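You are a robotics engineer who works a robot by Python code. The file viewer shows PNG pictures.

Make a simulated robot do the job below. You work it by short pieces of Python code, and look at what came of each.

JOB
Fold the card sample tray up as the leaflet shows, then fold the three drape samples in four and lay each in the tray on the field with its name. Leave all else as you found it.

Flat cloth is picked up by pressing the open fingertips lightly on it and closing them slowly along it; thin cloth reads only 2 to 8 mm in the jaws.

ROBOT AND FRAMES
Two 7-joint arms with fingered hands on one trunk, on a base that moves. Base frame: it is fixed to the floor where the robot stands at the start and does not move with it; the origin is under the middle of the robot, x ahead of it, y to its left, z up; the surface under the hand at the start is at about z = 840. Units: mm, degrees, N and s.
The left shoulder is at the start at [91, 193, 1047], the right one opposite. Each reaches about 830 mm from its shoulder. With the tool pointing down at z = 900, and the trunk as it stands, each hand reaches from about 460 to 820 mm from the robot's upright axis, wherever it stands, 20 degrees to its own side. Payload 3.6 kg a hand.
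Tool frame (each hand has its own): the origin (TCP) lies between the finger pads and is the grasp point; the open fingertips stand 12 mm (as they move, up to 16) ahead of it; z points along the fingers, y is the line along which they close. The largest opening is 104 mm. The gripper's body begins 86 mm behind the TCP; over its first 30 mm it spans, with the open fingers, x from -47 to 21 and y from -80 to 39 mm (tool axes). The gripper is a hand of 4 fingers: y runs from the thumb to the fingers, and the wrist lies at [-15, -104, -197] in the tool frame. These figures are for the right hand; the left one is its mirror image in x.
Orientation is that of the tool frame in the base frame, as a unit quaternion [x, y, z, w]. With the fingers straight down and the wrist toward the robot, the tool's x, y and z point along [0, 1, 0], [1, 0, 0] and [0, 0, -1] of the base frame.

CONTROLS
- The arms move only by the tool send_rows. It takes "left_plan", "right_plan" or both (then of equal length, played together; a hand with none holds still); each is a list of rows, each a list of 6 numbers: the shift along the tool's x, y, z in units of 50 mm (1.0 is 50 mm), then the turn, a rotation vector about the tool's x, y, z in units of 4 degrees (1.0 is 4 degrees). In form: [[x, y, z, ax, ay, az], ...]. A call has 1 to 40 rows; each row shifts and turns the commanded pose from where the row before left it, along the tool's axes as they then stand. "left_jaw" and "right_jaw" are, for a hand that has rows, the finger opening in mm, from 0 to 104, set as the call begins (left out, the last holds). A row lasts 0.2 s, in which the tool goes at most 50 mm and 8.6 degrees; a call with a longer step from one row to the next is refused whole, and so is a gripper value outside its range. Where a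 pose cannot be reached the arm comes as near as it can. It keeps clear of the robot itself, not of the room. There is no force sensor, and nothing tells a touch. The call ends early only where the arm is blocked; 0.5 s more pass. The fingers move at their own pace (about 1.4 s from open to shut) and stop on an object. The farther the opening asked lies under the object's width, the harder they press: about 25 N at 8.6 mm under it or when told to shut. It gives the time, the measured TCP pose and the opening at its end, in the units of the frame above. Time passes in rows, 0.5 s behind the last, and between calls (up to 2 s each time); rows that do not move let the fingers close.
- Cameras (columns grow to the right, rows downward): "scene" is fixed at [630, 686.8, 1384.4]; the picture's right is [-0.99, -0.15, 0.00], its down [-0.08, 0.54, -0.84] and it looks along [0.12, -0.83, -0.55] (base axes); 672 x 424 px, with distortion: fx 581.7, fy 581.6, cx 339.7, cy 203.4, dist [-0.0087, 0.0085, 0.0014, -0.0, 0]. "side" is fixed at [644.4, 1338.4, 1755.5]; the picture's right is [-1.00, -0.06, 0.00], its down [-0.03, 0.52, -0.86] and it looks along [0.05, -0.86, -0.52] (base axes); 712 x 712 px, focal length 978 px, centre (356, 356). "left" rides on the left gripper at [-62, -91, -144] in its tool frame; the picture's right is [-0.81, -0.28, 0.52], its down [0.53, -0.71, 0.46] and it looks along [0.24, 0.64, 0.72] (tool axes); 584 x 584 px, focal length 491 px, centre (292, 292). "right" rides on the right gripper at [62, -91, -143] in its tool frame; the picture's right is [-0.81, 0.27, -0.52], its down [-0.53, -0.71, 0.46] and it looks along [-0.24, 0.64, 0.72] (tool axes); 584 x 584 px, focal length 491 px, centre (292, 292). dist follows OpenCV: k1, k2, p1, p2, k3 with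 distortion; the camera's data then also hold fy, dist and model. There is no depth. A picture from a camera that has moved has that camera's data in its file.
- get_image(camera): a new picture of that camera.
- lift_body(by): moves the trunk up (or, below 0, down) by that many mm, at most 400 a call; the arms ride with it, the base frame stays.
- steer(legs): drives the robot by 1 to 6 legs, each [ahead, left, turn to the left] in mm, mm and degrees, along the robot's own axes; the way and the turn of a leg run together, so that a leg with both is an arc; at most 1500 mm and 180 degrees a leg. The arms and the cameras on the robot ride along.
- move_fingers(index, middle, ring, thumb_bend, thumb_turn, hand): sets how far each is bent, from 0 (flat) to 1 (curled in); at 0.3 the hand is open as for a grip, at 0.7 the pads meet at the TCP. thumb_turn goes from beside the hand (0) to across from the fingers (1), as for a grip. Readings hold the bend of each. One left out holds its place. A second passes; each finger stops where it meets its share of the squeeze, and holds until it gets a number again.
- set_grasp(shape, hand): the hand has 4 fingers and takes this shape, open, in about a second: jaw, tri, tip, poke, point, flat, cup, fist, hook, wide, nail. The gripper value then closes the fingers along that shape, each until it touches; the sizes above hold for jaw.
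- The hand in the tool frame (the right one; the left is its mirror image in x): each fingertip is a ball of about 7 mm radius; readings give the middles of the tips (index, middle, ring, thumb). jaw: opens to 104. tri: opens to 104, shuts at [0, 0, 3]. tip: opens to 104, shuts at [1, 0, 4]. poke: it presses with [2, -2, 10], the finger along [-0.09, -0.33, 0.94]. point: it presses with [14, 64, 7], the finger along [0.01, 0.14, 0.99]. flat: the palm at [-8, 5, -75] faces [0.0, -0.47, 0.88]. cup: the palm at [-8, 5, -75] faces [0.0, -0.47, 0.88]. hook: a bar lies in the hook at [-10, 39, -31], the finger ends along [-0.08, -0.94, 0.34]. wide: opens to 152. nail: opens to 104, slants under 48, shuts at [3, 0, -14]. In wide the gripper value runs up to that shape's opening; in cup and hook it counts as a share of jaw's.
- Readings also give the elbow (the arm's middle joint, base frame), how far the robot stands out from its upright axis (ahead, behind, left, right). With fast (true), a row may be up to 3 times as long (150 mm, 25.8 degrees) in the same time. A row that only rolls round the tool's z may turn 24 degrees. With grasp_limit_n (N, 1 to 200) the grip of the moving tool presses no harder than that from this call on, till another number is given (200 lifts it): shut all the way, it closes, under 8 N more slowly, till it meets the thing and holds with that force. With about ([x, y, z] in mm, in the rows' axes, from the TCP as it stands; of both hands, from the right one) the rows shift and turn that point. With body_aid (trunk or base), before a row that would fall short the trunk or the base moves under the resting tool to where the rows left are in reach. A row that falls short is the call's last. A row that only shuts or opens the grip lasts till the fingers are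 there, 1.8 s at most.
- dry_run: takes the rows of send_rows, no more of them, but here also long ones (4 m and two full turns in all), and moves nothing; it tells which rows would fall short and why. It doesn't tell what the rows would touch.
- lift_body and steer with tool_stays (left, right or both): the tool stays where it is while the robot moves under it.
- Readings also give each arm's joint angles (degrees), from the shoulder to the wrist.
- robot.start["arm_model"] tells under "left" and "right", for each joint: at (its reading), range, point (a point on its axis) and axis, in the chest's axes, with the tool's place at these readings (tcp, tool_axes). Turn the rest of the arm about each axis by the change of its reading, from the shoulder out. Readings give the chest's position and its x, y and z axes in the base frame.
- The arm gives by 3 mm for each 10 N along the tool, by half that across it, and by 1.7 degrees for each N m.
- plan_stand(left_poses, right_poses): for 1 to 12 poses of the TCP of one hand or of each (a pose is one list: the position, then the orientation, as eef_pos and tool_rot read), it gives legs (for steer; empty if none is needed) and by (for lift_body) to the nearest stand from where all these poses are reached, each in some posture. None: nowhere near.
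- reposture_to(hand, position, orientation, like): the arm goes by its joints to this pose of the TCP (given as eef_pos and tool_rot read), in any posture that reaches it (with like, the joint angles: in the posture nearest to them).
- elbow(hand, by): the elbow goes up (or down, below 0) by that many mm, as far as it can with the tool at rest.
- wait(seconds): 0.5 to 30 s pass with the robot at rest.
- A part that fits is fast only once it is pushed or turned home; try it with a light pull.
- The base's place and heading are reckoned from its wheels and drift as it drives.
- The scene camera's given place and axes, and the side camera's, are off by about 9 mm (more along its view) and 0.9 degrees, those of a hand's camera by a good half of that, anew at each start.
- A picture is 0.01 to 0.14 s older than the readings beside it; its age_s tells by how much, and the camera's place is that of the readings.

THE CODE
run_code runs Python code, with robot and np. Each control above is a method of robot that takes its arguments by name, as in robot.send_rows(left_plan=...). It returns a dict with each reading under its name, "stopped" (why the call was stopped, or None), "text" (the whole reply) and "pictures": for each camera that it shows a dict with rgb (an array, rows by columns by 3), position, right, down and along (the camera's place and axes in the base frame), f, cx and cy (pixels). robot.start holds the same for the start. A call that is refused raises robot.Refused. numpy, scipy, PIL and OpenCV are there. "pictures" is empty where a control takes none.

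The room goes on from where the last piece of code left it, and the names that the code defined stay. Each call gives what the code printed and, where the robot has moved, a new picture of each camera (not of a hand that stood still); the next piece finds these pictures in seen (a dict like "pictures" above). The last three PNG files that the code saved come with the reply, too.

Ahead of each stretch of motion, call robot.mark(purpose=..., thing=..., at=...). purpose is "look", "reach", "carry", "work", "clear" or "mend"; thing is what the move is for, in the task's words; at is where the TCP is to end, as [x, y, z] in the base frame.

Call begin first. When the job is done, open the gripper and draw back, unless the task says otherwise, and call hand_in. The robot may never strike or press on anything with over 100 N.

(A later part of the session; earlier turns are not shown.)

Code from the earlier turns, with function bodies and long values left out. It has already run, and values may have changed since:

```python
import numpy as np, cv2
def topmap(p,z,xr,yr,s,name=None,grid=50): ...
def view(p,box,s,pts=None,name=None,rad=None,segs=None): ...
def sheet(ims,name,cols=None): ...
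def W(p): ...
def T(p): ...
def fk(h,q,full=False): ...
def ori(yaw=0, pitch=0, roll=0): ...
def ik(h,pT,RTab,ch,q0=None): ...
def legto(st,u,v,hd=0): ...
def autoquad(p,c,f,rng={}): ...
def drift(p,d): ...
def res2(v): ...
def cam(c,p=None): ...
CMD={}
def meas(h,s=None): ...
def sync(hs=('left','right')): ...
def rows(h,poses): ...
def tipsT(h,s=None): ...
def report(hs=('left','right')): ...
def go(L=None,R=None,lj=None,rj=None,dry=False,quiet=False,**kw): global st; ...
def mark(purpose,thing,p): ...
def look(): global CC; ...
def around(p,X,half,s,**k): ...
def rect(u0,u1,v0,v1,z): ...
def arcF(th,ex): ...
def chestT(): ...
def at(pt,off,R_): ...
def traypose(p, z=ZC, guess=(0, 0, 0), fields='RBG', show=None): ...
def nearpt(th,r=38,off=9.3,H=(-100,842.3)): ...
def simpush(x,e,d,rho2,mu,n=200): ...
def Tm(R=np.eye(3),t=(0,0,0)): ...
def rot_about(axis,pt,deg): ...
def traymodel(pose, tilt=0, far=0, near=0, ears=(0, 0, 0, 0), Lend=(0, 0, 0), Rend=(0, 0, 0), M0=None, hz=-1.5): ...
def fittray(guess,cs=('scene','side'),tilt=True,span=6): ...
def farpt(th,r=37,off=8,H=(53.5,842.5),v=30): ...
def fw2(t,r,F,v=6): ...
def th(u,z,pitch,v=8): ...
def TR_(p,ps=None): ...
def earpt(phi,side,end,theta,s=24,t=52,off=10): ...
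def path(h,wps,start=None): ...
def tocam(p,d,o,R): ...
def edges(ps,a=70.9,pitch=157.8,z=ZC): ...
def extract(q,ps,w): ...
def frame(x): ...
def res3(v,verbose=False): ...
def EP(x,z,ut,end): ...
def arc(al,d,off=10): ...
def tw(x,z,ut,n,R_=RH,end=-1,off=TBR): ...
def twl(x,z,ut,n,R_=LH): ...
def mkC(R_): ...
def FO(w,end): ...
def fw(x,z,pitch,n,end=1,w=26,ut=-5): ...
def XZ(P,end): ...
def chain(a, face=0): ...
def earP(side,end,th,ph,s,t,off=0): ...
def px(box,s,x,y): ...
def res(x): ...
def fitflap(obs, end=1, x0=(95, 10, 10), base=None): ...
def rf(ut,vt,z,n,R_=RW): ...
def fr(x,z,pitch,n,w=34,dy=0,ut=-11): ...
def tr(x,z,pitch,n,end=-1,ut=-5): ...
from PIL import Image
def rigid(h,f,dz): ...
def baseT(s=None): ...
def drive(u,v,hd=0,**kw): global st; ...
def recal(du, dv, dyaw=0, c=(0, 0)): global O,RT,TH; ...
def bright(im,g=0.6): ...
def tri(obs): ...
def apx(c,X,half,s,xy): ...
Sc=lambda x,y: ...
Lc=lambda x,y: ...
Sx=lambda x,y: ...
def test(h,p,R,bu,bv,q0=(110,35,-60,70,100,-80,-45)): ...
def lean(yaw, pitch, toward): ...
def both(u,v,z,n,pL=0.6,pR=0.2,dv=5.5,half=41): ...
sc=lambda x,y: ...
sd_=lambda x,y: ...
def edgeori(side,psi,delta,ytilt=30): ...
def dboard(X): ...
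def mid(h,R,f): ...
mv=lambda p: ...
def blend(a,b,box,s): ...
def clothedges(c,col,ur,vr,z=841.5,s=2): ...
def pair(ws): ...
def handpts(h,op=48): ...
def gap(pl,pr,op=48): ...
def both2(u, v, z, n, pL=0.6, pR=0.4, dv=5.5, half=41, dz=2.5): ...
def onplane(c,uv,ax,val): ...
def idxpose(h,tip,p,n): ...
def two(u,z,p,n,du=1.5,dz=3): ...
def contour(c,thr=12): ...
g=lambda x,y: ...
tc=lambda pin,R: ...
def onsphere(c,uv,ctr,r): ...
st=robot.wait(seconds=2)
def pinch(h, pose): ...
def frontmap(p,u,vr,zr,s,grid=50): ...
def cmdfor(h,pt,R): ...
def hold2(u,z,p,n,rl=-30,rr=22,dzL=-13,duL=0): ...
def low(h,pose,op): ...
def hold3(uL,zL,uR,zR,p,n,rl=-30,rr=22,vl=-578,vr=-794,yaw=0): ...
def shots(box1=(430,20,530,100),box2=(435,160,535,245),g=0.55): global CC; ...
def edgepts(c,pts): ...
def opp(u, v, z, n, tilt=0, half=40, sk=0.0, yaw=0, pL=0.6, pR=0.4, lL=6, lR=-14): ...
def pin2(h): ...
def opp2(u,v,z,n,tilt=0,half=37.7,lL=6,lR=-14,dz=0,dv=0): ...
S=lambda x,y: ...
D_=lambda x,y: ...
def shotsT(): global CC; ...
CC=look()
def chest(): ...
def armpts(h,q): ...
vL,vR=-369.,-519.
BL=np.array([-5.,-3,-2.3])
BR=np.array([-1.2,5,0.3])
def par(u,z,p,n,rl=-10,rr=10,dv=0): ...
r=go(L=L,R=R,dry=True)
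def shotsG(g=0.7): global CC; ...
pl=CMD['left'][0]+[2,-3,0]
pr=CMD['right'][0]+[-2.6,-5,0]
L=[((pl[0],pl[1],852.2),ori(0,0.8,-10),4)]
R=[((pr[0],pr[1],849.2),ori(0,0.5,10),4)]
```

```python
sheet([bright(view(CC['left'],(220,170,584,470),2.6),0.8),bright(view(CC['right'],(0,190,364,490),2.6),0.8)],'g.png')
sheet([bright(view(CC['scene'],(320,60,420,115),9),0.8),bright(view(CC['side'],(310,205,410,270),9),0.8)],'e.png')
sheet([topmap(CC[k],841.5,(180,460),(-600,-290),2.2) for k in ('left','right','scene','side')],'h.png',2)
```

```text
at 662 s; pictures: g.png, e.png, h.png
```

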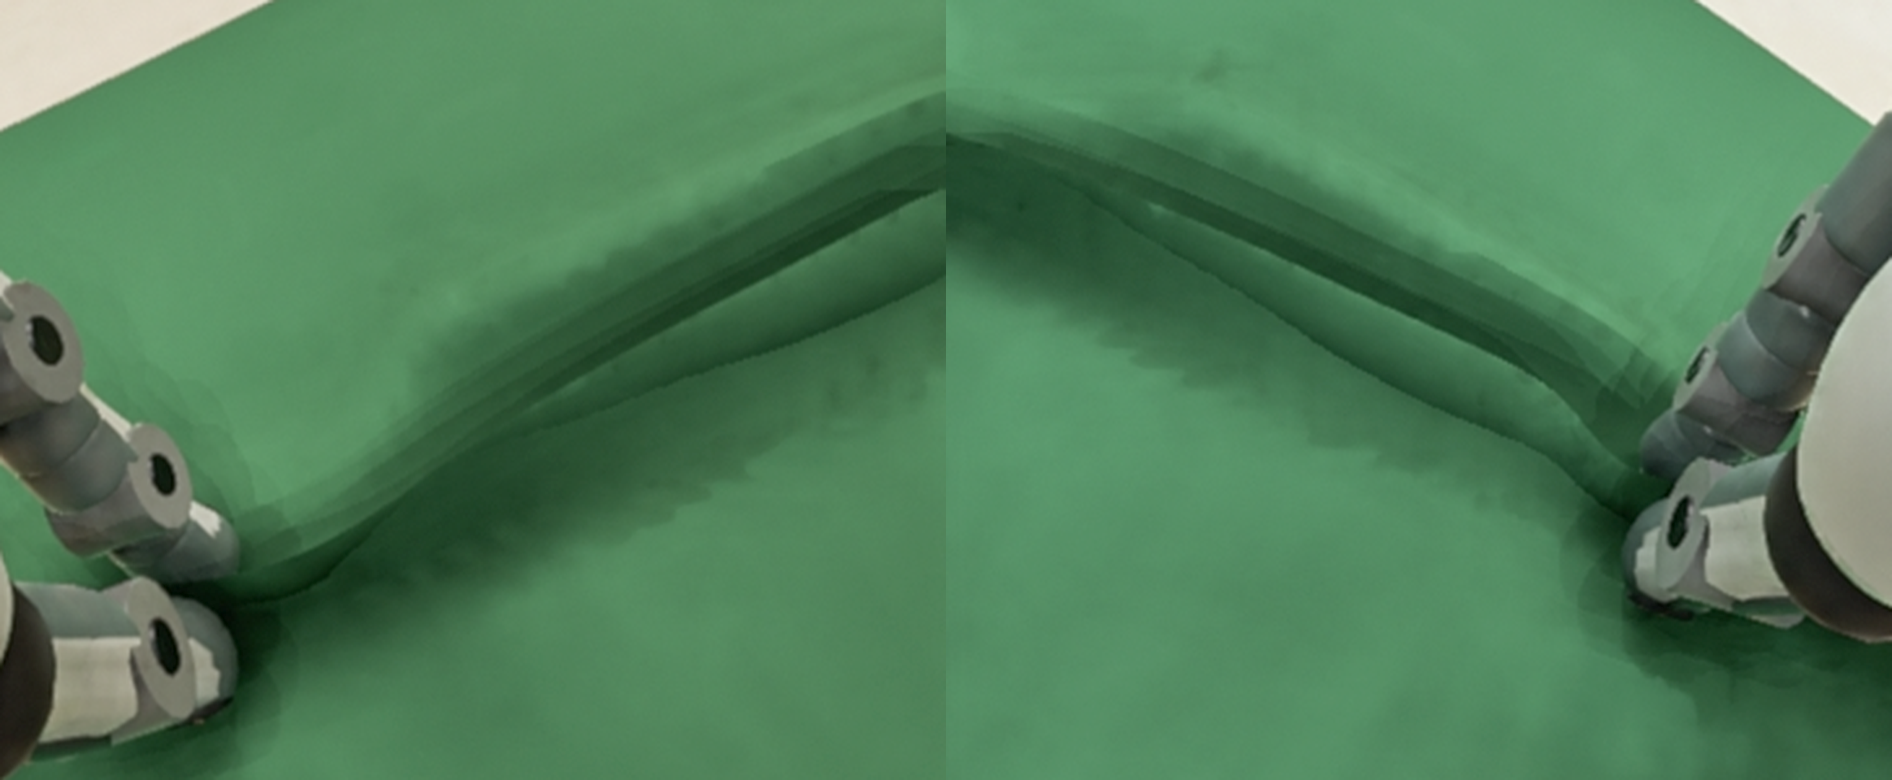

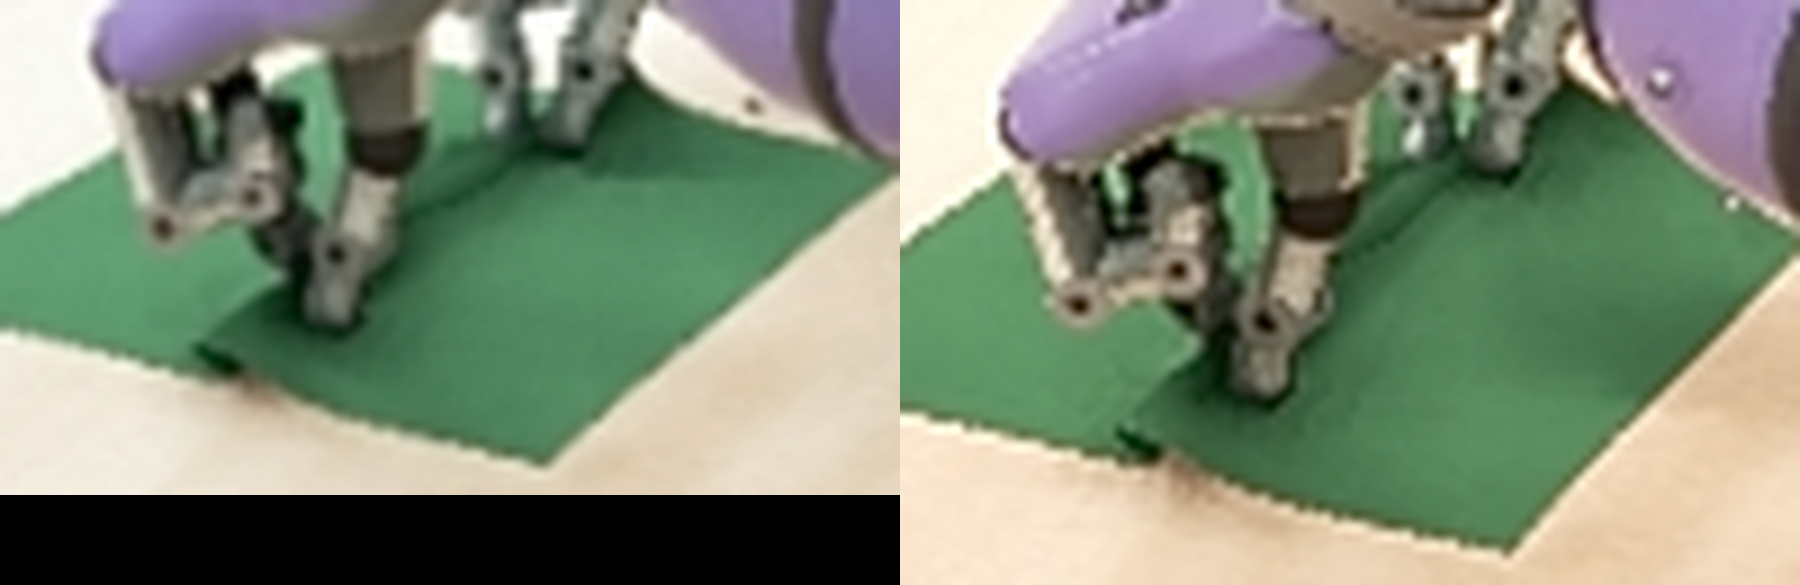

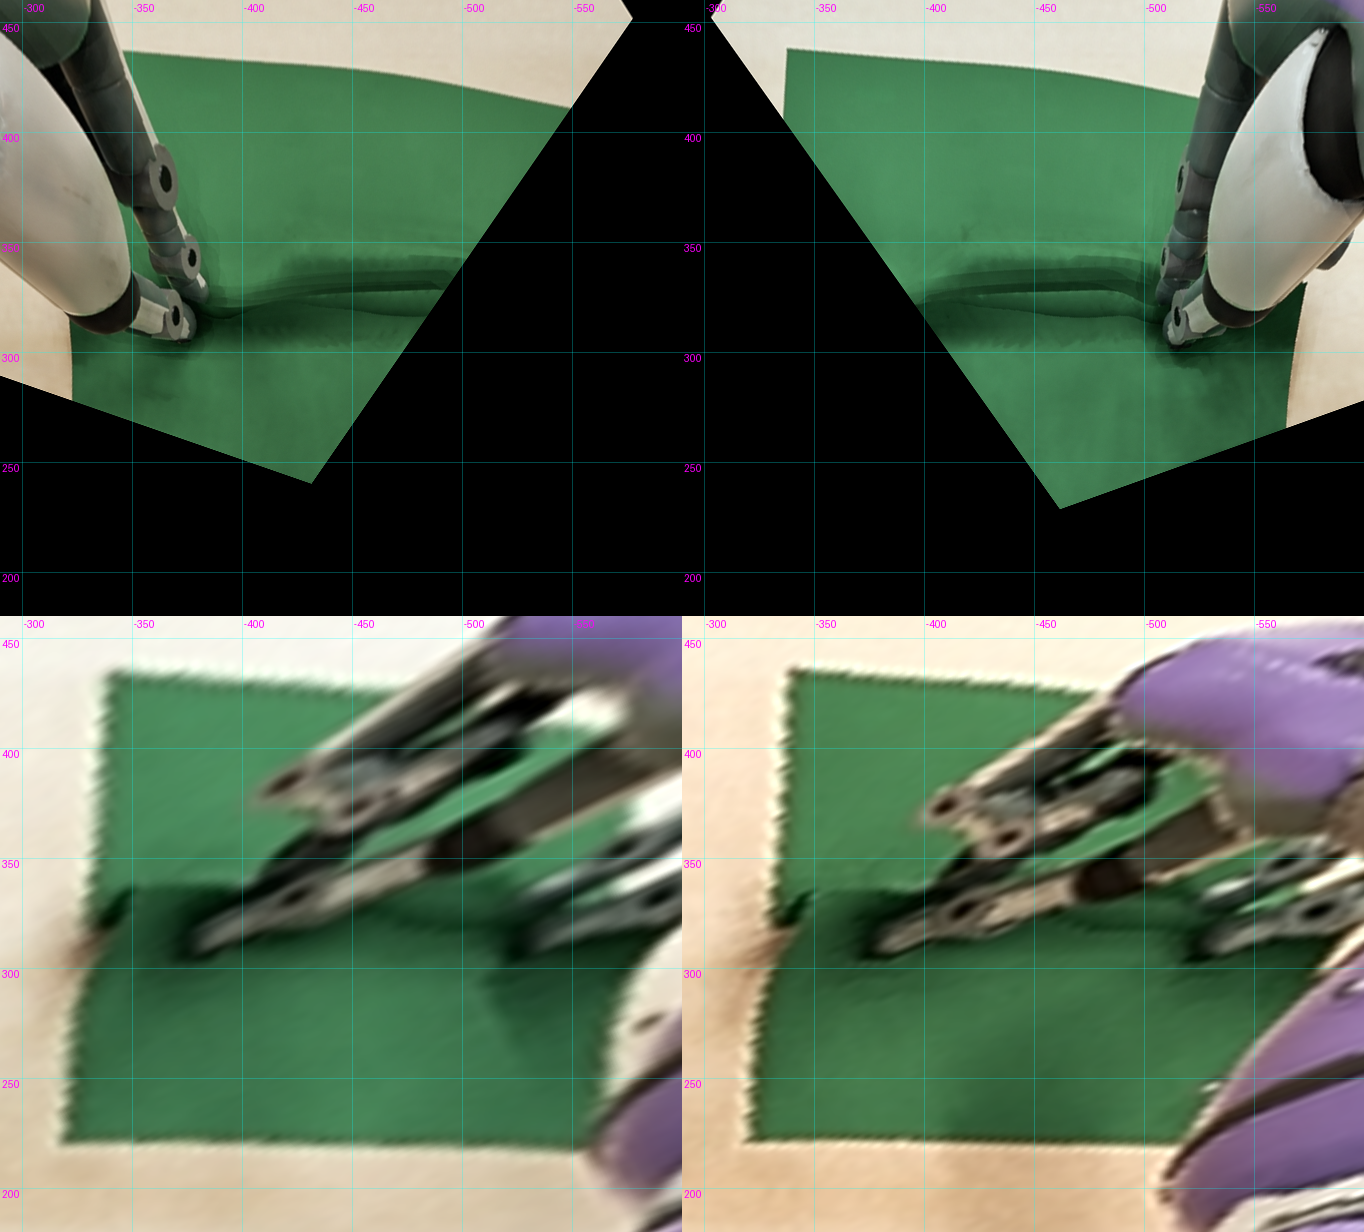

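```python
mark('mend','green sample',(327,-369,852))
p=CMD['left'][0]
go(L=[(p+[3,0,4],ori(0,1.5,-10),2),(p+[7,0,8],ori(0,2.2,-10),2)],lj=22)
CC=look()
sheet([topmap(CC[k],841.5,(180,460),(-600,-290),2.2) for k in ('left','right','scene','side')],'h.png',2)
sheet([bright(view(CC['scene'],(320,60,420,115),9),0.8),bright(view(CC['side'],(310,205,410,270),9),0.8)],'e.png')
bright(view(CC['left'],(160,250,460,520),3),0.8).save('g.png')
```

```text
t 664.0 stopped None
left pos [ 327.3 -369.   858.5] err [-6.7  0.  -1.7] rot err [-0.2 -0.6  0.1] open 22.9 q [116.1, 5.5, -55.5, 34.2, 50.4, -63.9, 27.4]
   tips [[345.7, -369.7, 853.7], [324.0, -352.9, 902.8], [321.9, -334.2, 909.5], [308.0, -368.7, 855.9]] tool [[0.0, 18.5, 4.4], [7.9, -4.5, -46.3], [25.2, -6.8, -56.2], [0.8, -19.2, 3.0]]
>> left joints allow a turn about the tool's z of: [20.0, -20.0]
at 664 s; pictures: scene, left, side, h.png, e.png, g.png
```

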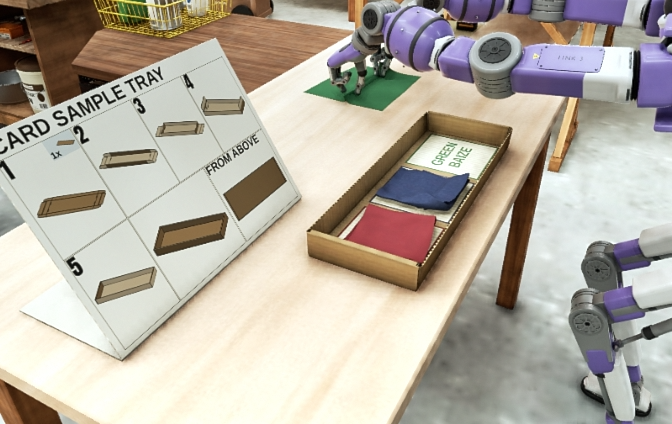

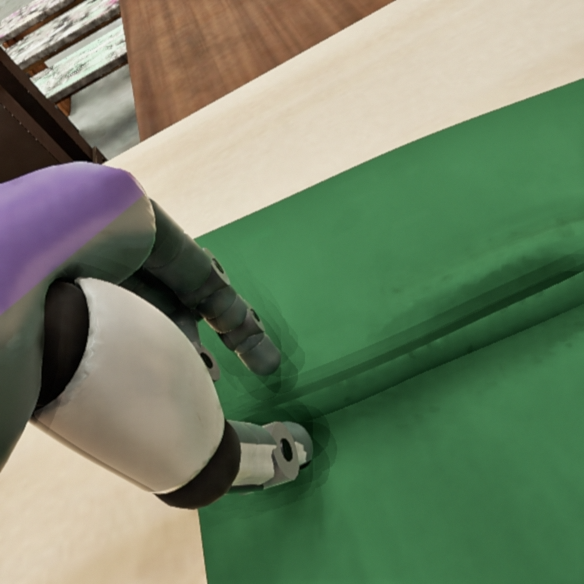

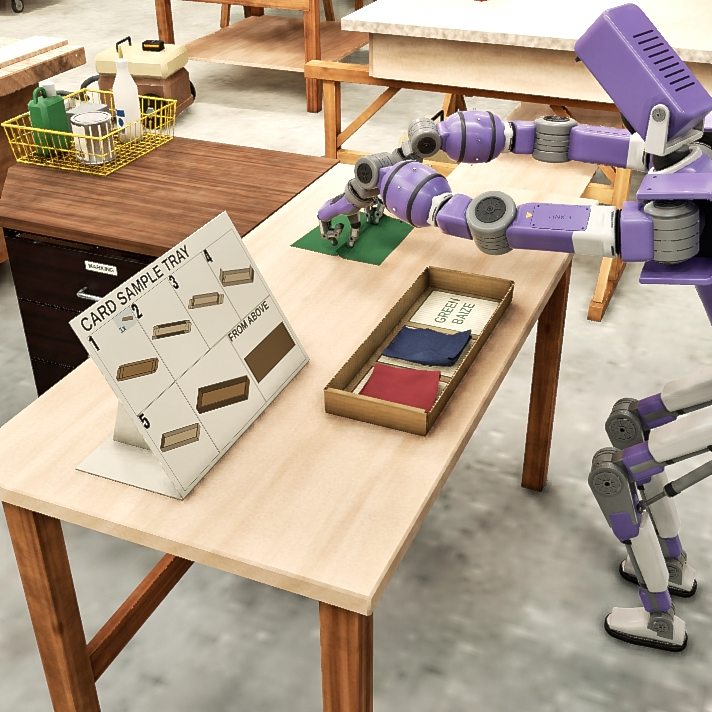

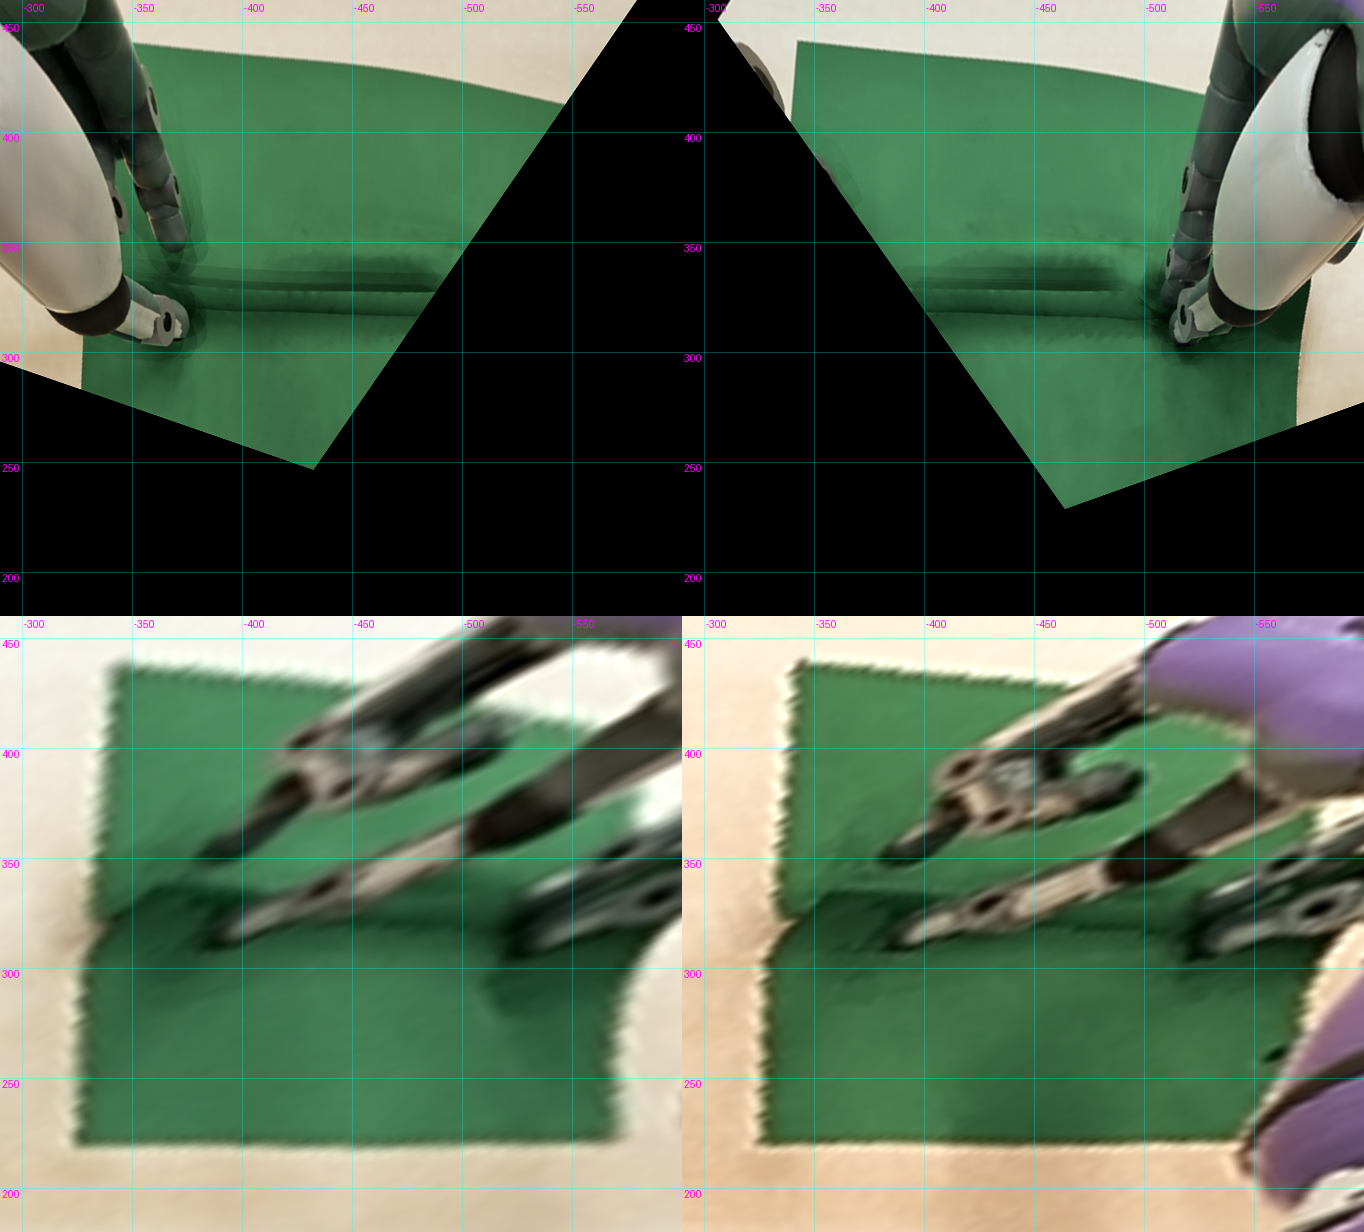

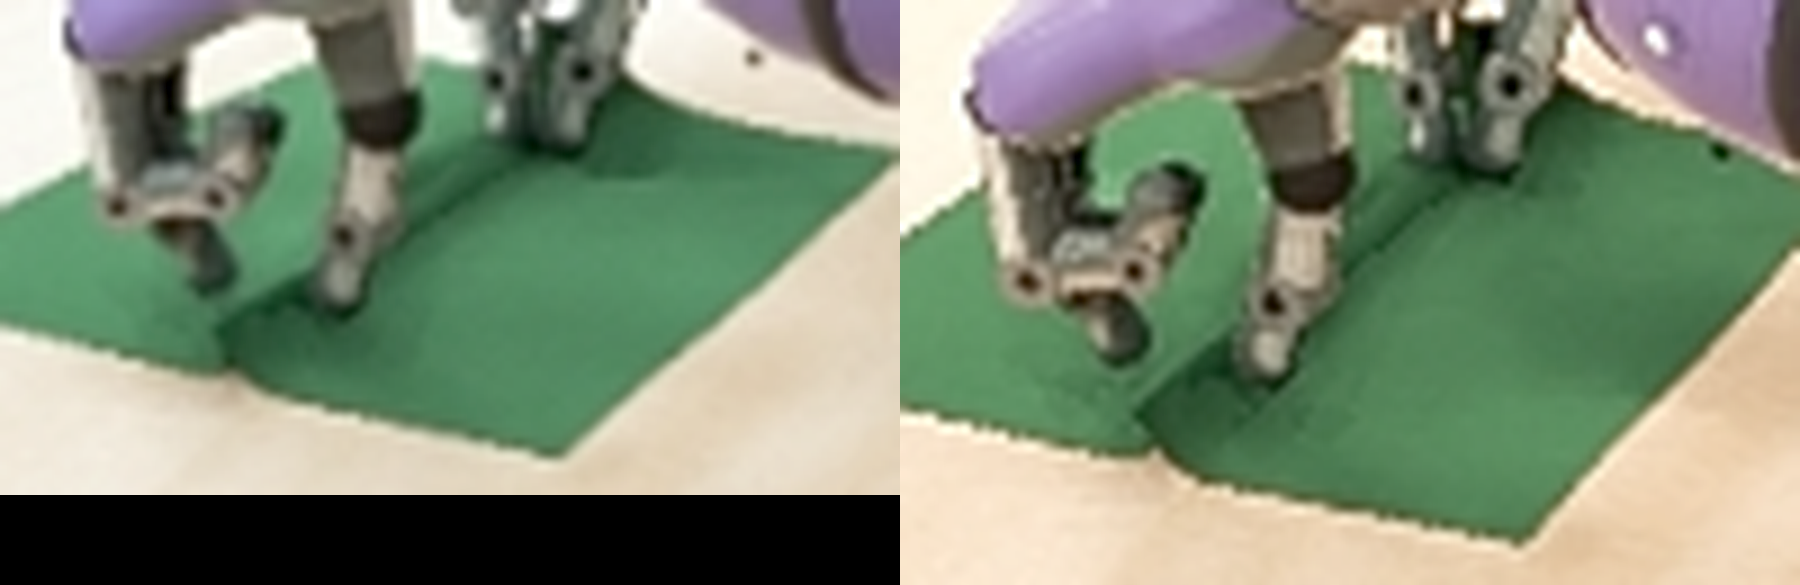

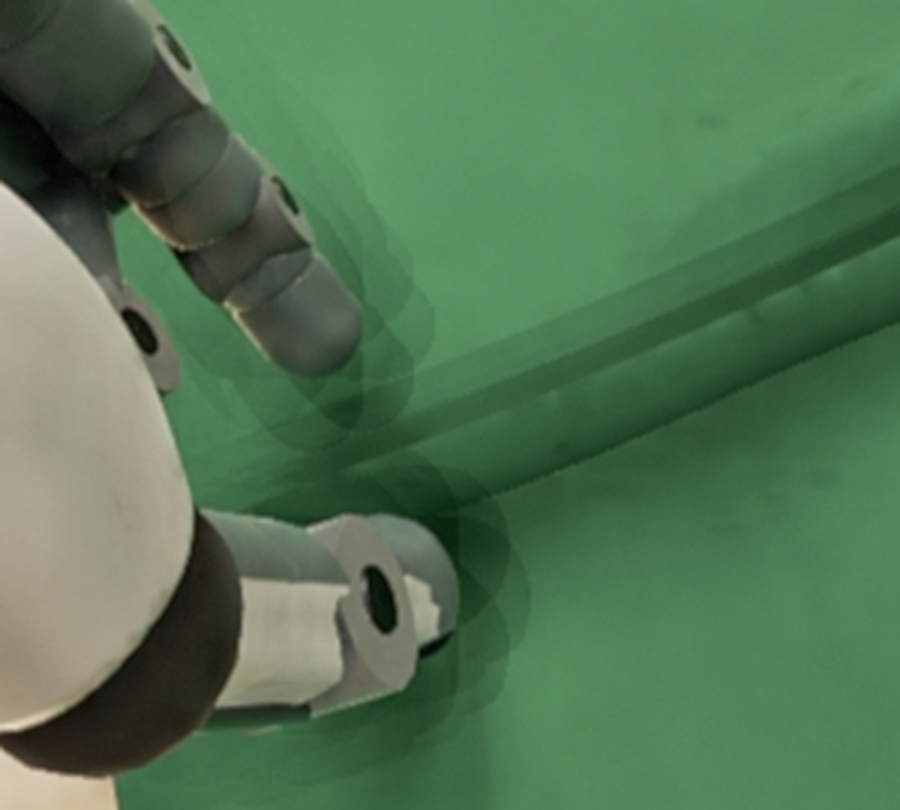

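```python
p=CMD['left'][0]
go(L=[((p[0]+0.5,p[1]-2,851.8),ori(0,1.9,-10),3)])
go(L=[(None,None,7)],lj=0,grasp_limit_n=7.9)
CC=look()
sheet([topmap(CC[k],841.5,(180,460),(-600,-290),2.2) for k in ('left','right','scene','side')],'h.png',2)
sheet([bright(view(CC['scene'],(320,60,420,115),9),0.8),bright(view(CC['side'],(310,205,410,270),9),0.8)],'e.png')
bright(view(CC['left'],(160,250,460,520),3),0.8).save('g.png')
```

```text
t 665.0 stopped None
left pos [ 329.8 -371.8  853.5] err [-4.7 -0.8  1.7] rot err [-0.1 -0.7  0.2] open 22.8 q [115.9, 4.6, -55.4, 32.7, 50.1, -62.7, 27.0]
   tips [[348.2, -372.5, 848.8], [326.2, -355.9, 897.8], [324.0, -337.1, 904.5], [310.6, -371.6, 850.8]] tool [[0.0, 18.5, 4.4], [7.9, -4.5, -46.3], [25.2, -6.8, -56.2], [0.8, -19.2, 3.0]]
>> left joints allow a turn about the tool's z of: [20.0, -20.0]
t 666.9 stopped None
left pos [ 328.1 -373.4  853.9] err [-6.4 -2.4  2.1] rot err [-0.4 -0.5  0.1] open 0.1 q [116.0, 4.6, -55.4, 32.6, 50.3, -62.9, 26.9]
   tips [[335.0, -376.5, 849.2], [325.4, -356.6, 903.4], [322.5, -337.9, 909.1], [318.1, -374.9, 850.4]] tool [[-2.3, 7.0, 5.0], [7.6, -3.9, -51.6], [25.0, -6.9, -60.5], [-0.8, -9.9, 3.9]]
>> left joints allow a turn about the tool's z of: [20.0, -20.0]
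at 667 s; pictures: scene, left, side, h.png, e.png, g.png
```

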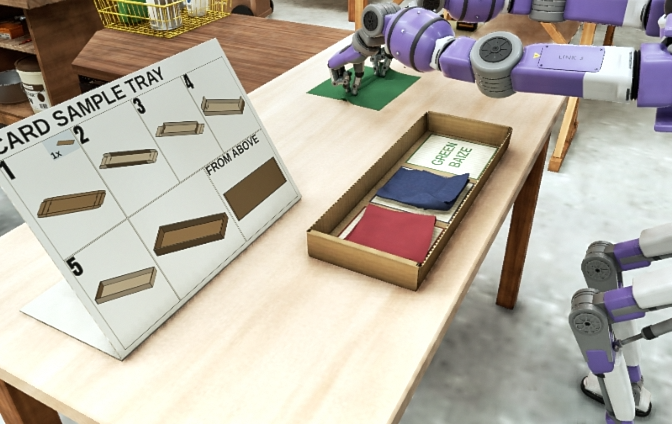

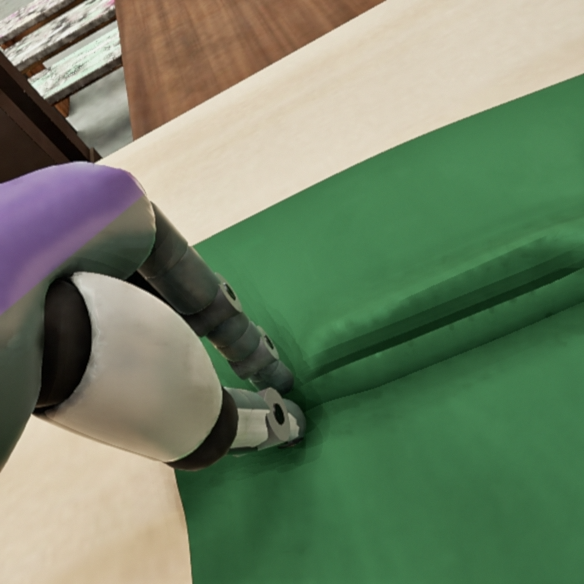

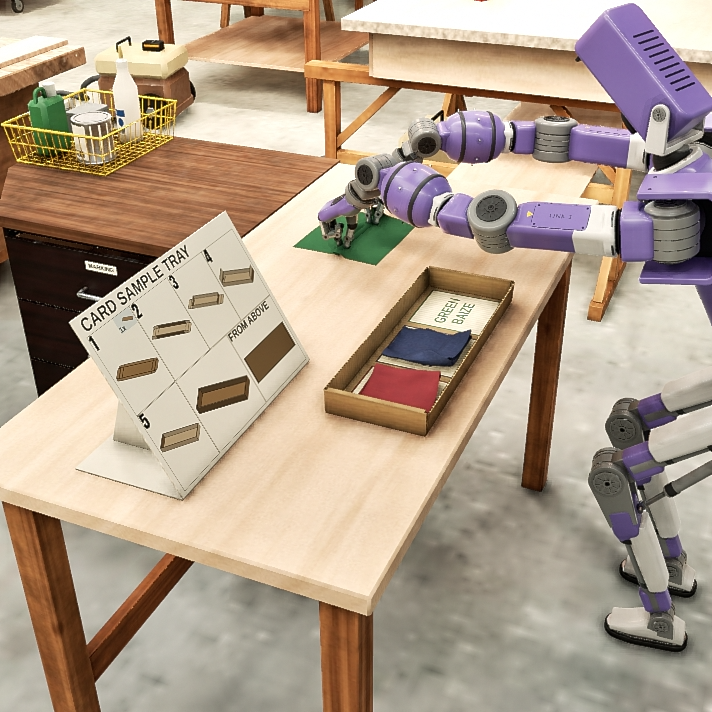

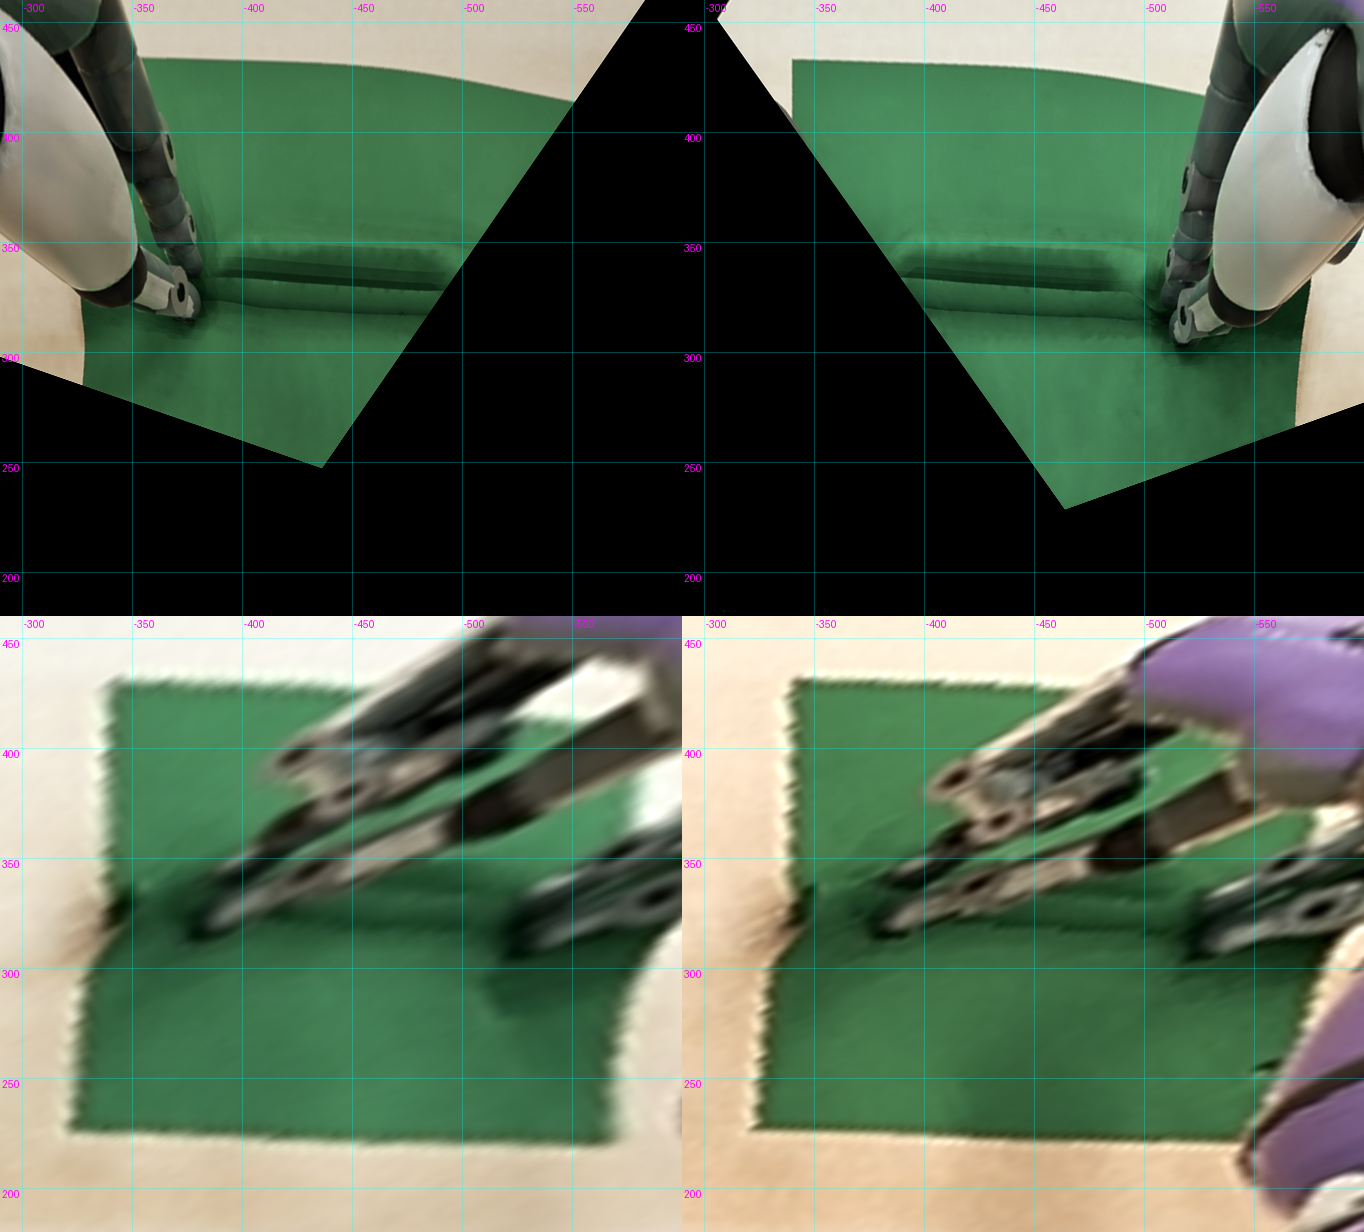

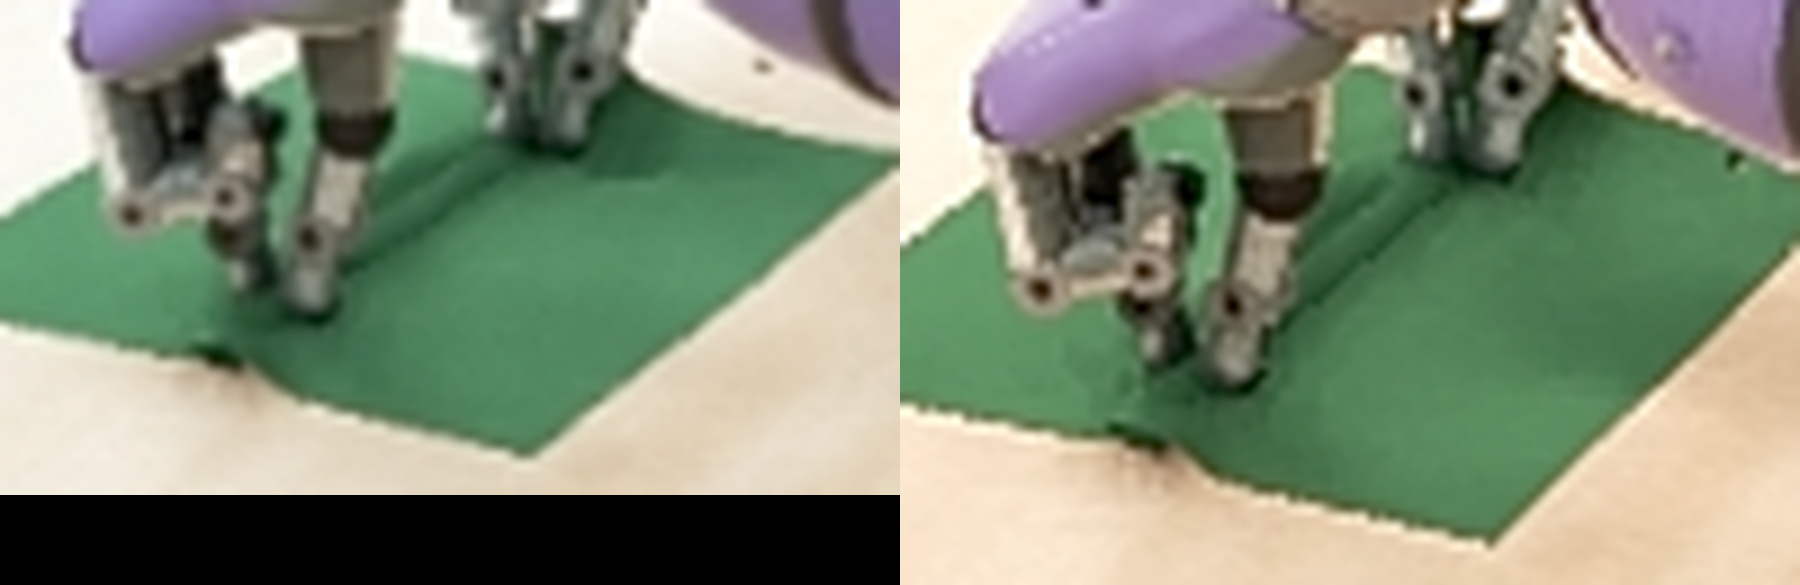

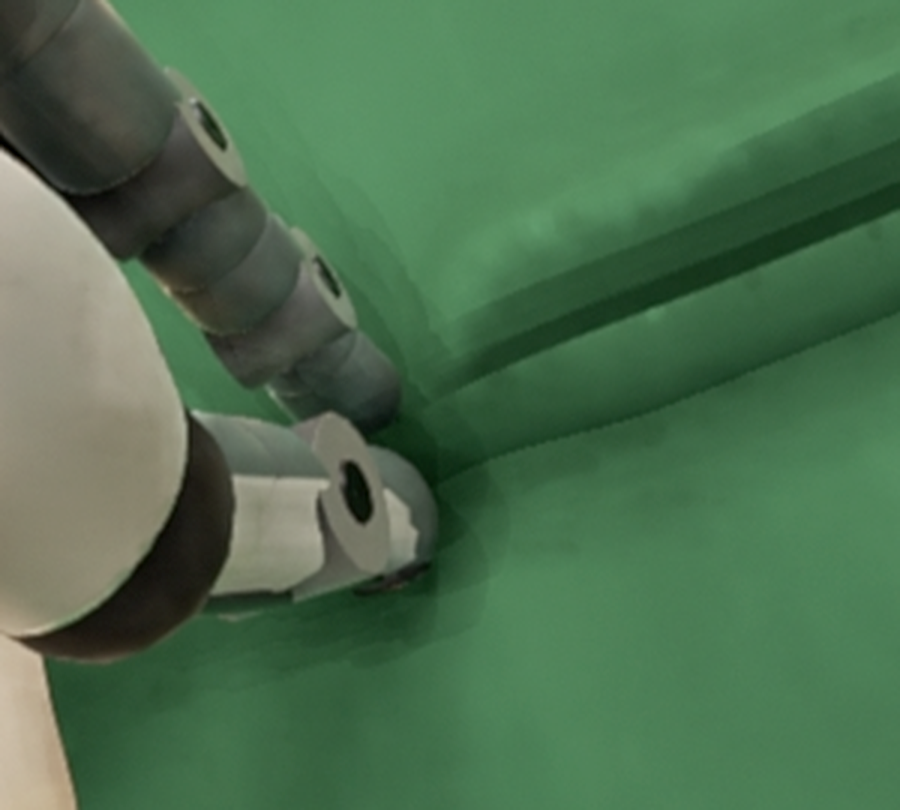

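```python
BL=np.array([-6.3,-1.5,-2.]); BR=np.array([-1.,8.5,0.6])
OL=np.array([-1.5,-1.5,4.4]); OR_=np.array([1,-1.6,4.8])
def parp(u,z,p,n,du=0,half=70.7,vc=-446,rl=-10,rr=10):
    RL=ori(0,p,rl);RR=ori(0,p,rr)
    return (np.array([u+du/2,vc+half,z])-BL-RL@OL,RL,n),(np.array([u-du/2,vc-half,z])-BR-RR@OR_,RR,n)
print(pin2('left'),pin2('right'),parp(320.6,849.5,1,1,du=11.7)[0][0]-CMD['left'][0],parp(320.6,849.5,1,1,du=11.7)[1][0]-CMD['right'][0])
wsA=[parp(320,868,0,3,du=10),parp(316,915,-4,3,du=4),parp(305,962,-8,3),parp(250,982,-5,4),parp(130,984,4,6),parp(70,978,10,5)]
L,R=pair(wsA)
r=go(L=L,R=R,dry=True)
q=np.array(st['left_joint angles'],float)
for w in wsA+[parp(100,940,18,1),parp(150,900,26,1),parp(195,876,33,1)]:
    q,e,m=ik('left',w[0][0],w[0][1],chest(),q); P,_=armpts('left',q); print(w[0][0].round(0),q.round(0),'elbow',P[3],round(e,1))
```

```text
[ 326.53570244 -375.69437219  849.83841252] [ 314.79081017 -516.18670298  848.9724399 ] [-0.17915036 -0.55873639  3.74588295] [-1.17077539  1.98168099  4.22481168]
left rows 24 max step [22.   1.5]
right rows 24 max step [22.   1.5]
every row is in reach
left fingertips at the last pose, as now bent (base frame): [[567.0, -558.0, 974.0], [572.0, -539.0, 1029.0], [576.0, -521.0, 1035.0], [552.0, -551.0, 977.0]]
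right fingertips at the last pose, as now bent (base frame): [[518.0, -690.0, 978.0], [514.0, -714.0, 1039.0], [507.0, -729.0, 1043.0], [504.0, -690.0, 980.0]]
[ 333. -372.  874.] [120.   6. -64.  33.  58. -61.  29.] elbow [ -44. -231. 1034.] 0.0
[ 326. -372.  921.] [121.  12. -63.  47.  55. -65.  36.] elbow [ -46. -200. 1040.] 0.0
[ 312. -372.  968.] [122.  16. -63.  58.  52. -69.  41.] elbow [ -50. -176. 1050.] 0.0
[ 257. -372.  988.] [126.  24. -68.  74.  59. -77.  50.] elbow [ -60. -137. 1066.] 0.0
[ 138. -372.  990.] [133.  35. -76.  99.  73. -85.  67.] elbow [ -88.  -83. 1097.] 0.0
[  78. -372.  984.] [136.  38. -78. 108.  81. -89.  74.] elbow [-100.  -67. 1107.] 0.0
[ 109. -372.  945.] [133.  34. -81.  95.  84. -87.  66.] elbow [ -85.  -87. 1092.] 0.0
[ 159. -372.  905.] [129.  25. -83.  72.  88. -86.  53.] elbow [ -63. -132. 1075.] 0.0
[ 205. -372.  881.] [127.   9. -81.  38.  89. -89.  34.] elbow [ -45. -214. 1066.] 0.0
at 667 s; pictures: scene, side
```

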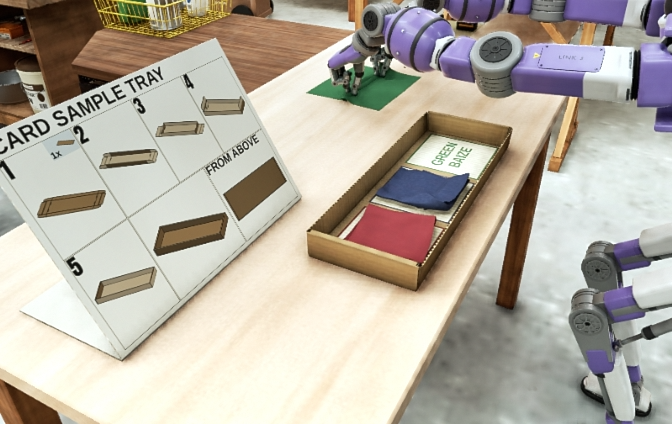

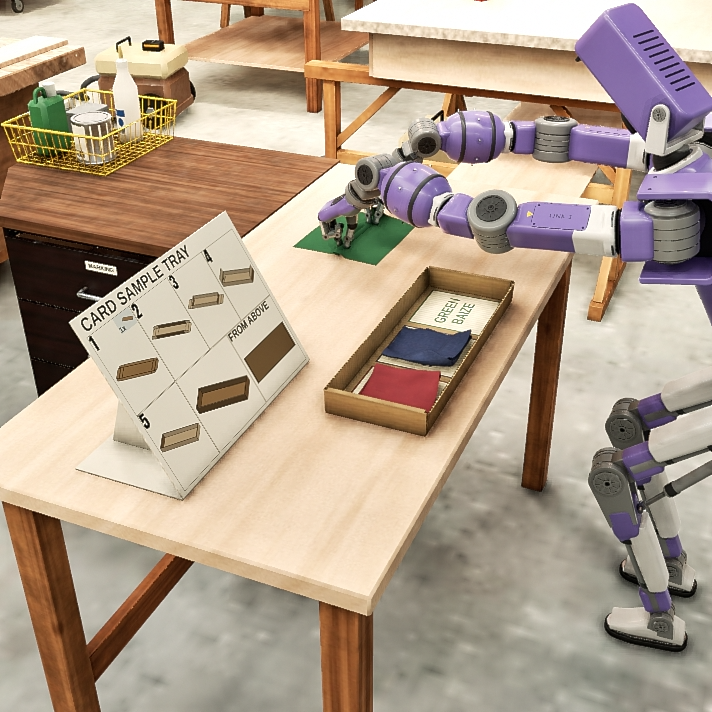

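```python
mark('work','green sample',(195,-516,876))
go(L=L[:3],R=R[:3])
shotsG()
```

```text
t 669.4 stopped None
left pos [ 306.1 -371.7  965.1] err [-6.1 -0.2 -3.1] rot err [-0.  -0.3  0.2] open 0.1 q [119.2, 16.0, -56.9, 61.6, 47.2, -72.6, 40.8]
   tips [[312.6, -374.2, 960.8], [295.7, -352.9, 1021.4], [293.0, -335.3, 1024.7], [297.0, -373.0, 960.0]] tool [[-1.6, 5.8, 5.6], [8.6, -2.1, -59.6], [25.3, -4.2, -66.3], [-0.6, -9.7, 3.9]]
right pos [ 307.3 -518.3  966.7] err [0.4 8.7 0.6] rot err [0.3 0.1 0.8] open 0.0 q [132.4, 23.8, -84.2, 61.6, 70.2, -59.8, 44.2]
   tips [[311.5, -514.2, 964.2], [297.6, -537.8, 1022.2], [295.1, -554.5, 1025.5], [299.3, -519.1, 961.6]] tool [[3.4, 3.8, 3.7], [-9.0, -2.3, -58.9], [-24.7, -4.5, -65.5], [-1.4, -8.7, 3.7]]
>> left joints allow a turn about the tool's z of: [60.0, -50.0]
>> right joints allow a turn about the tool's z of: [60.0, -50.0]
at 673 s; pictures: scene, right, left, side, e.png, g.png
```

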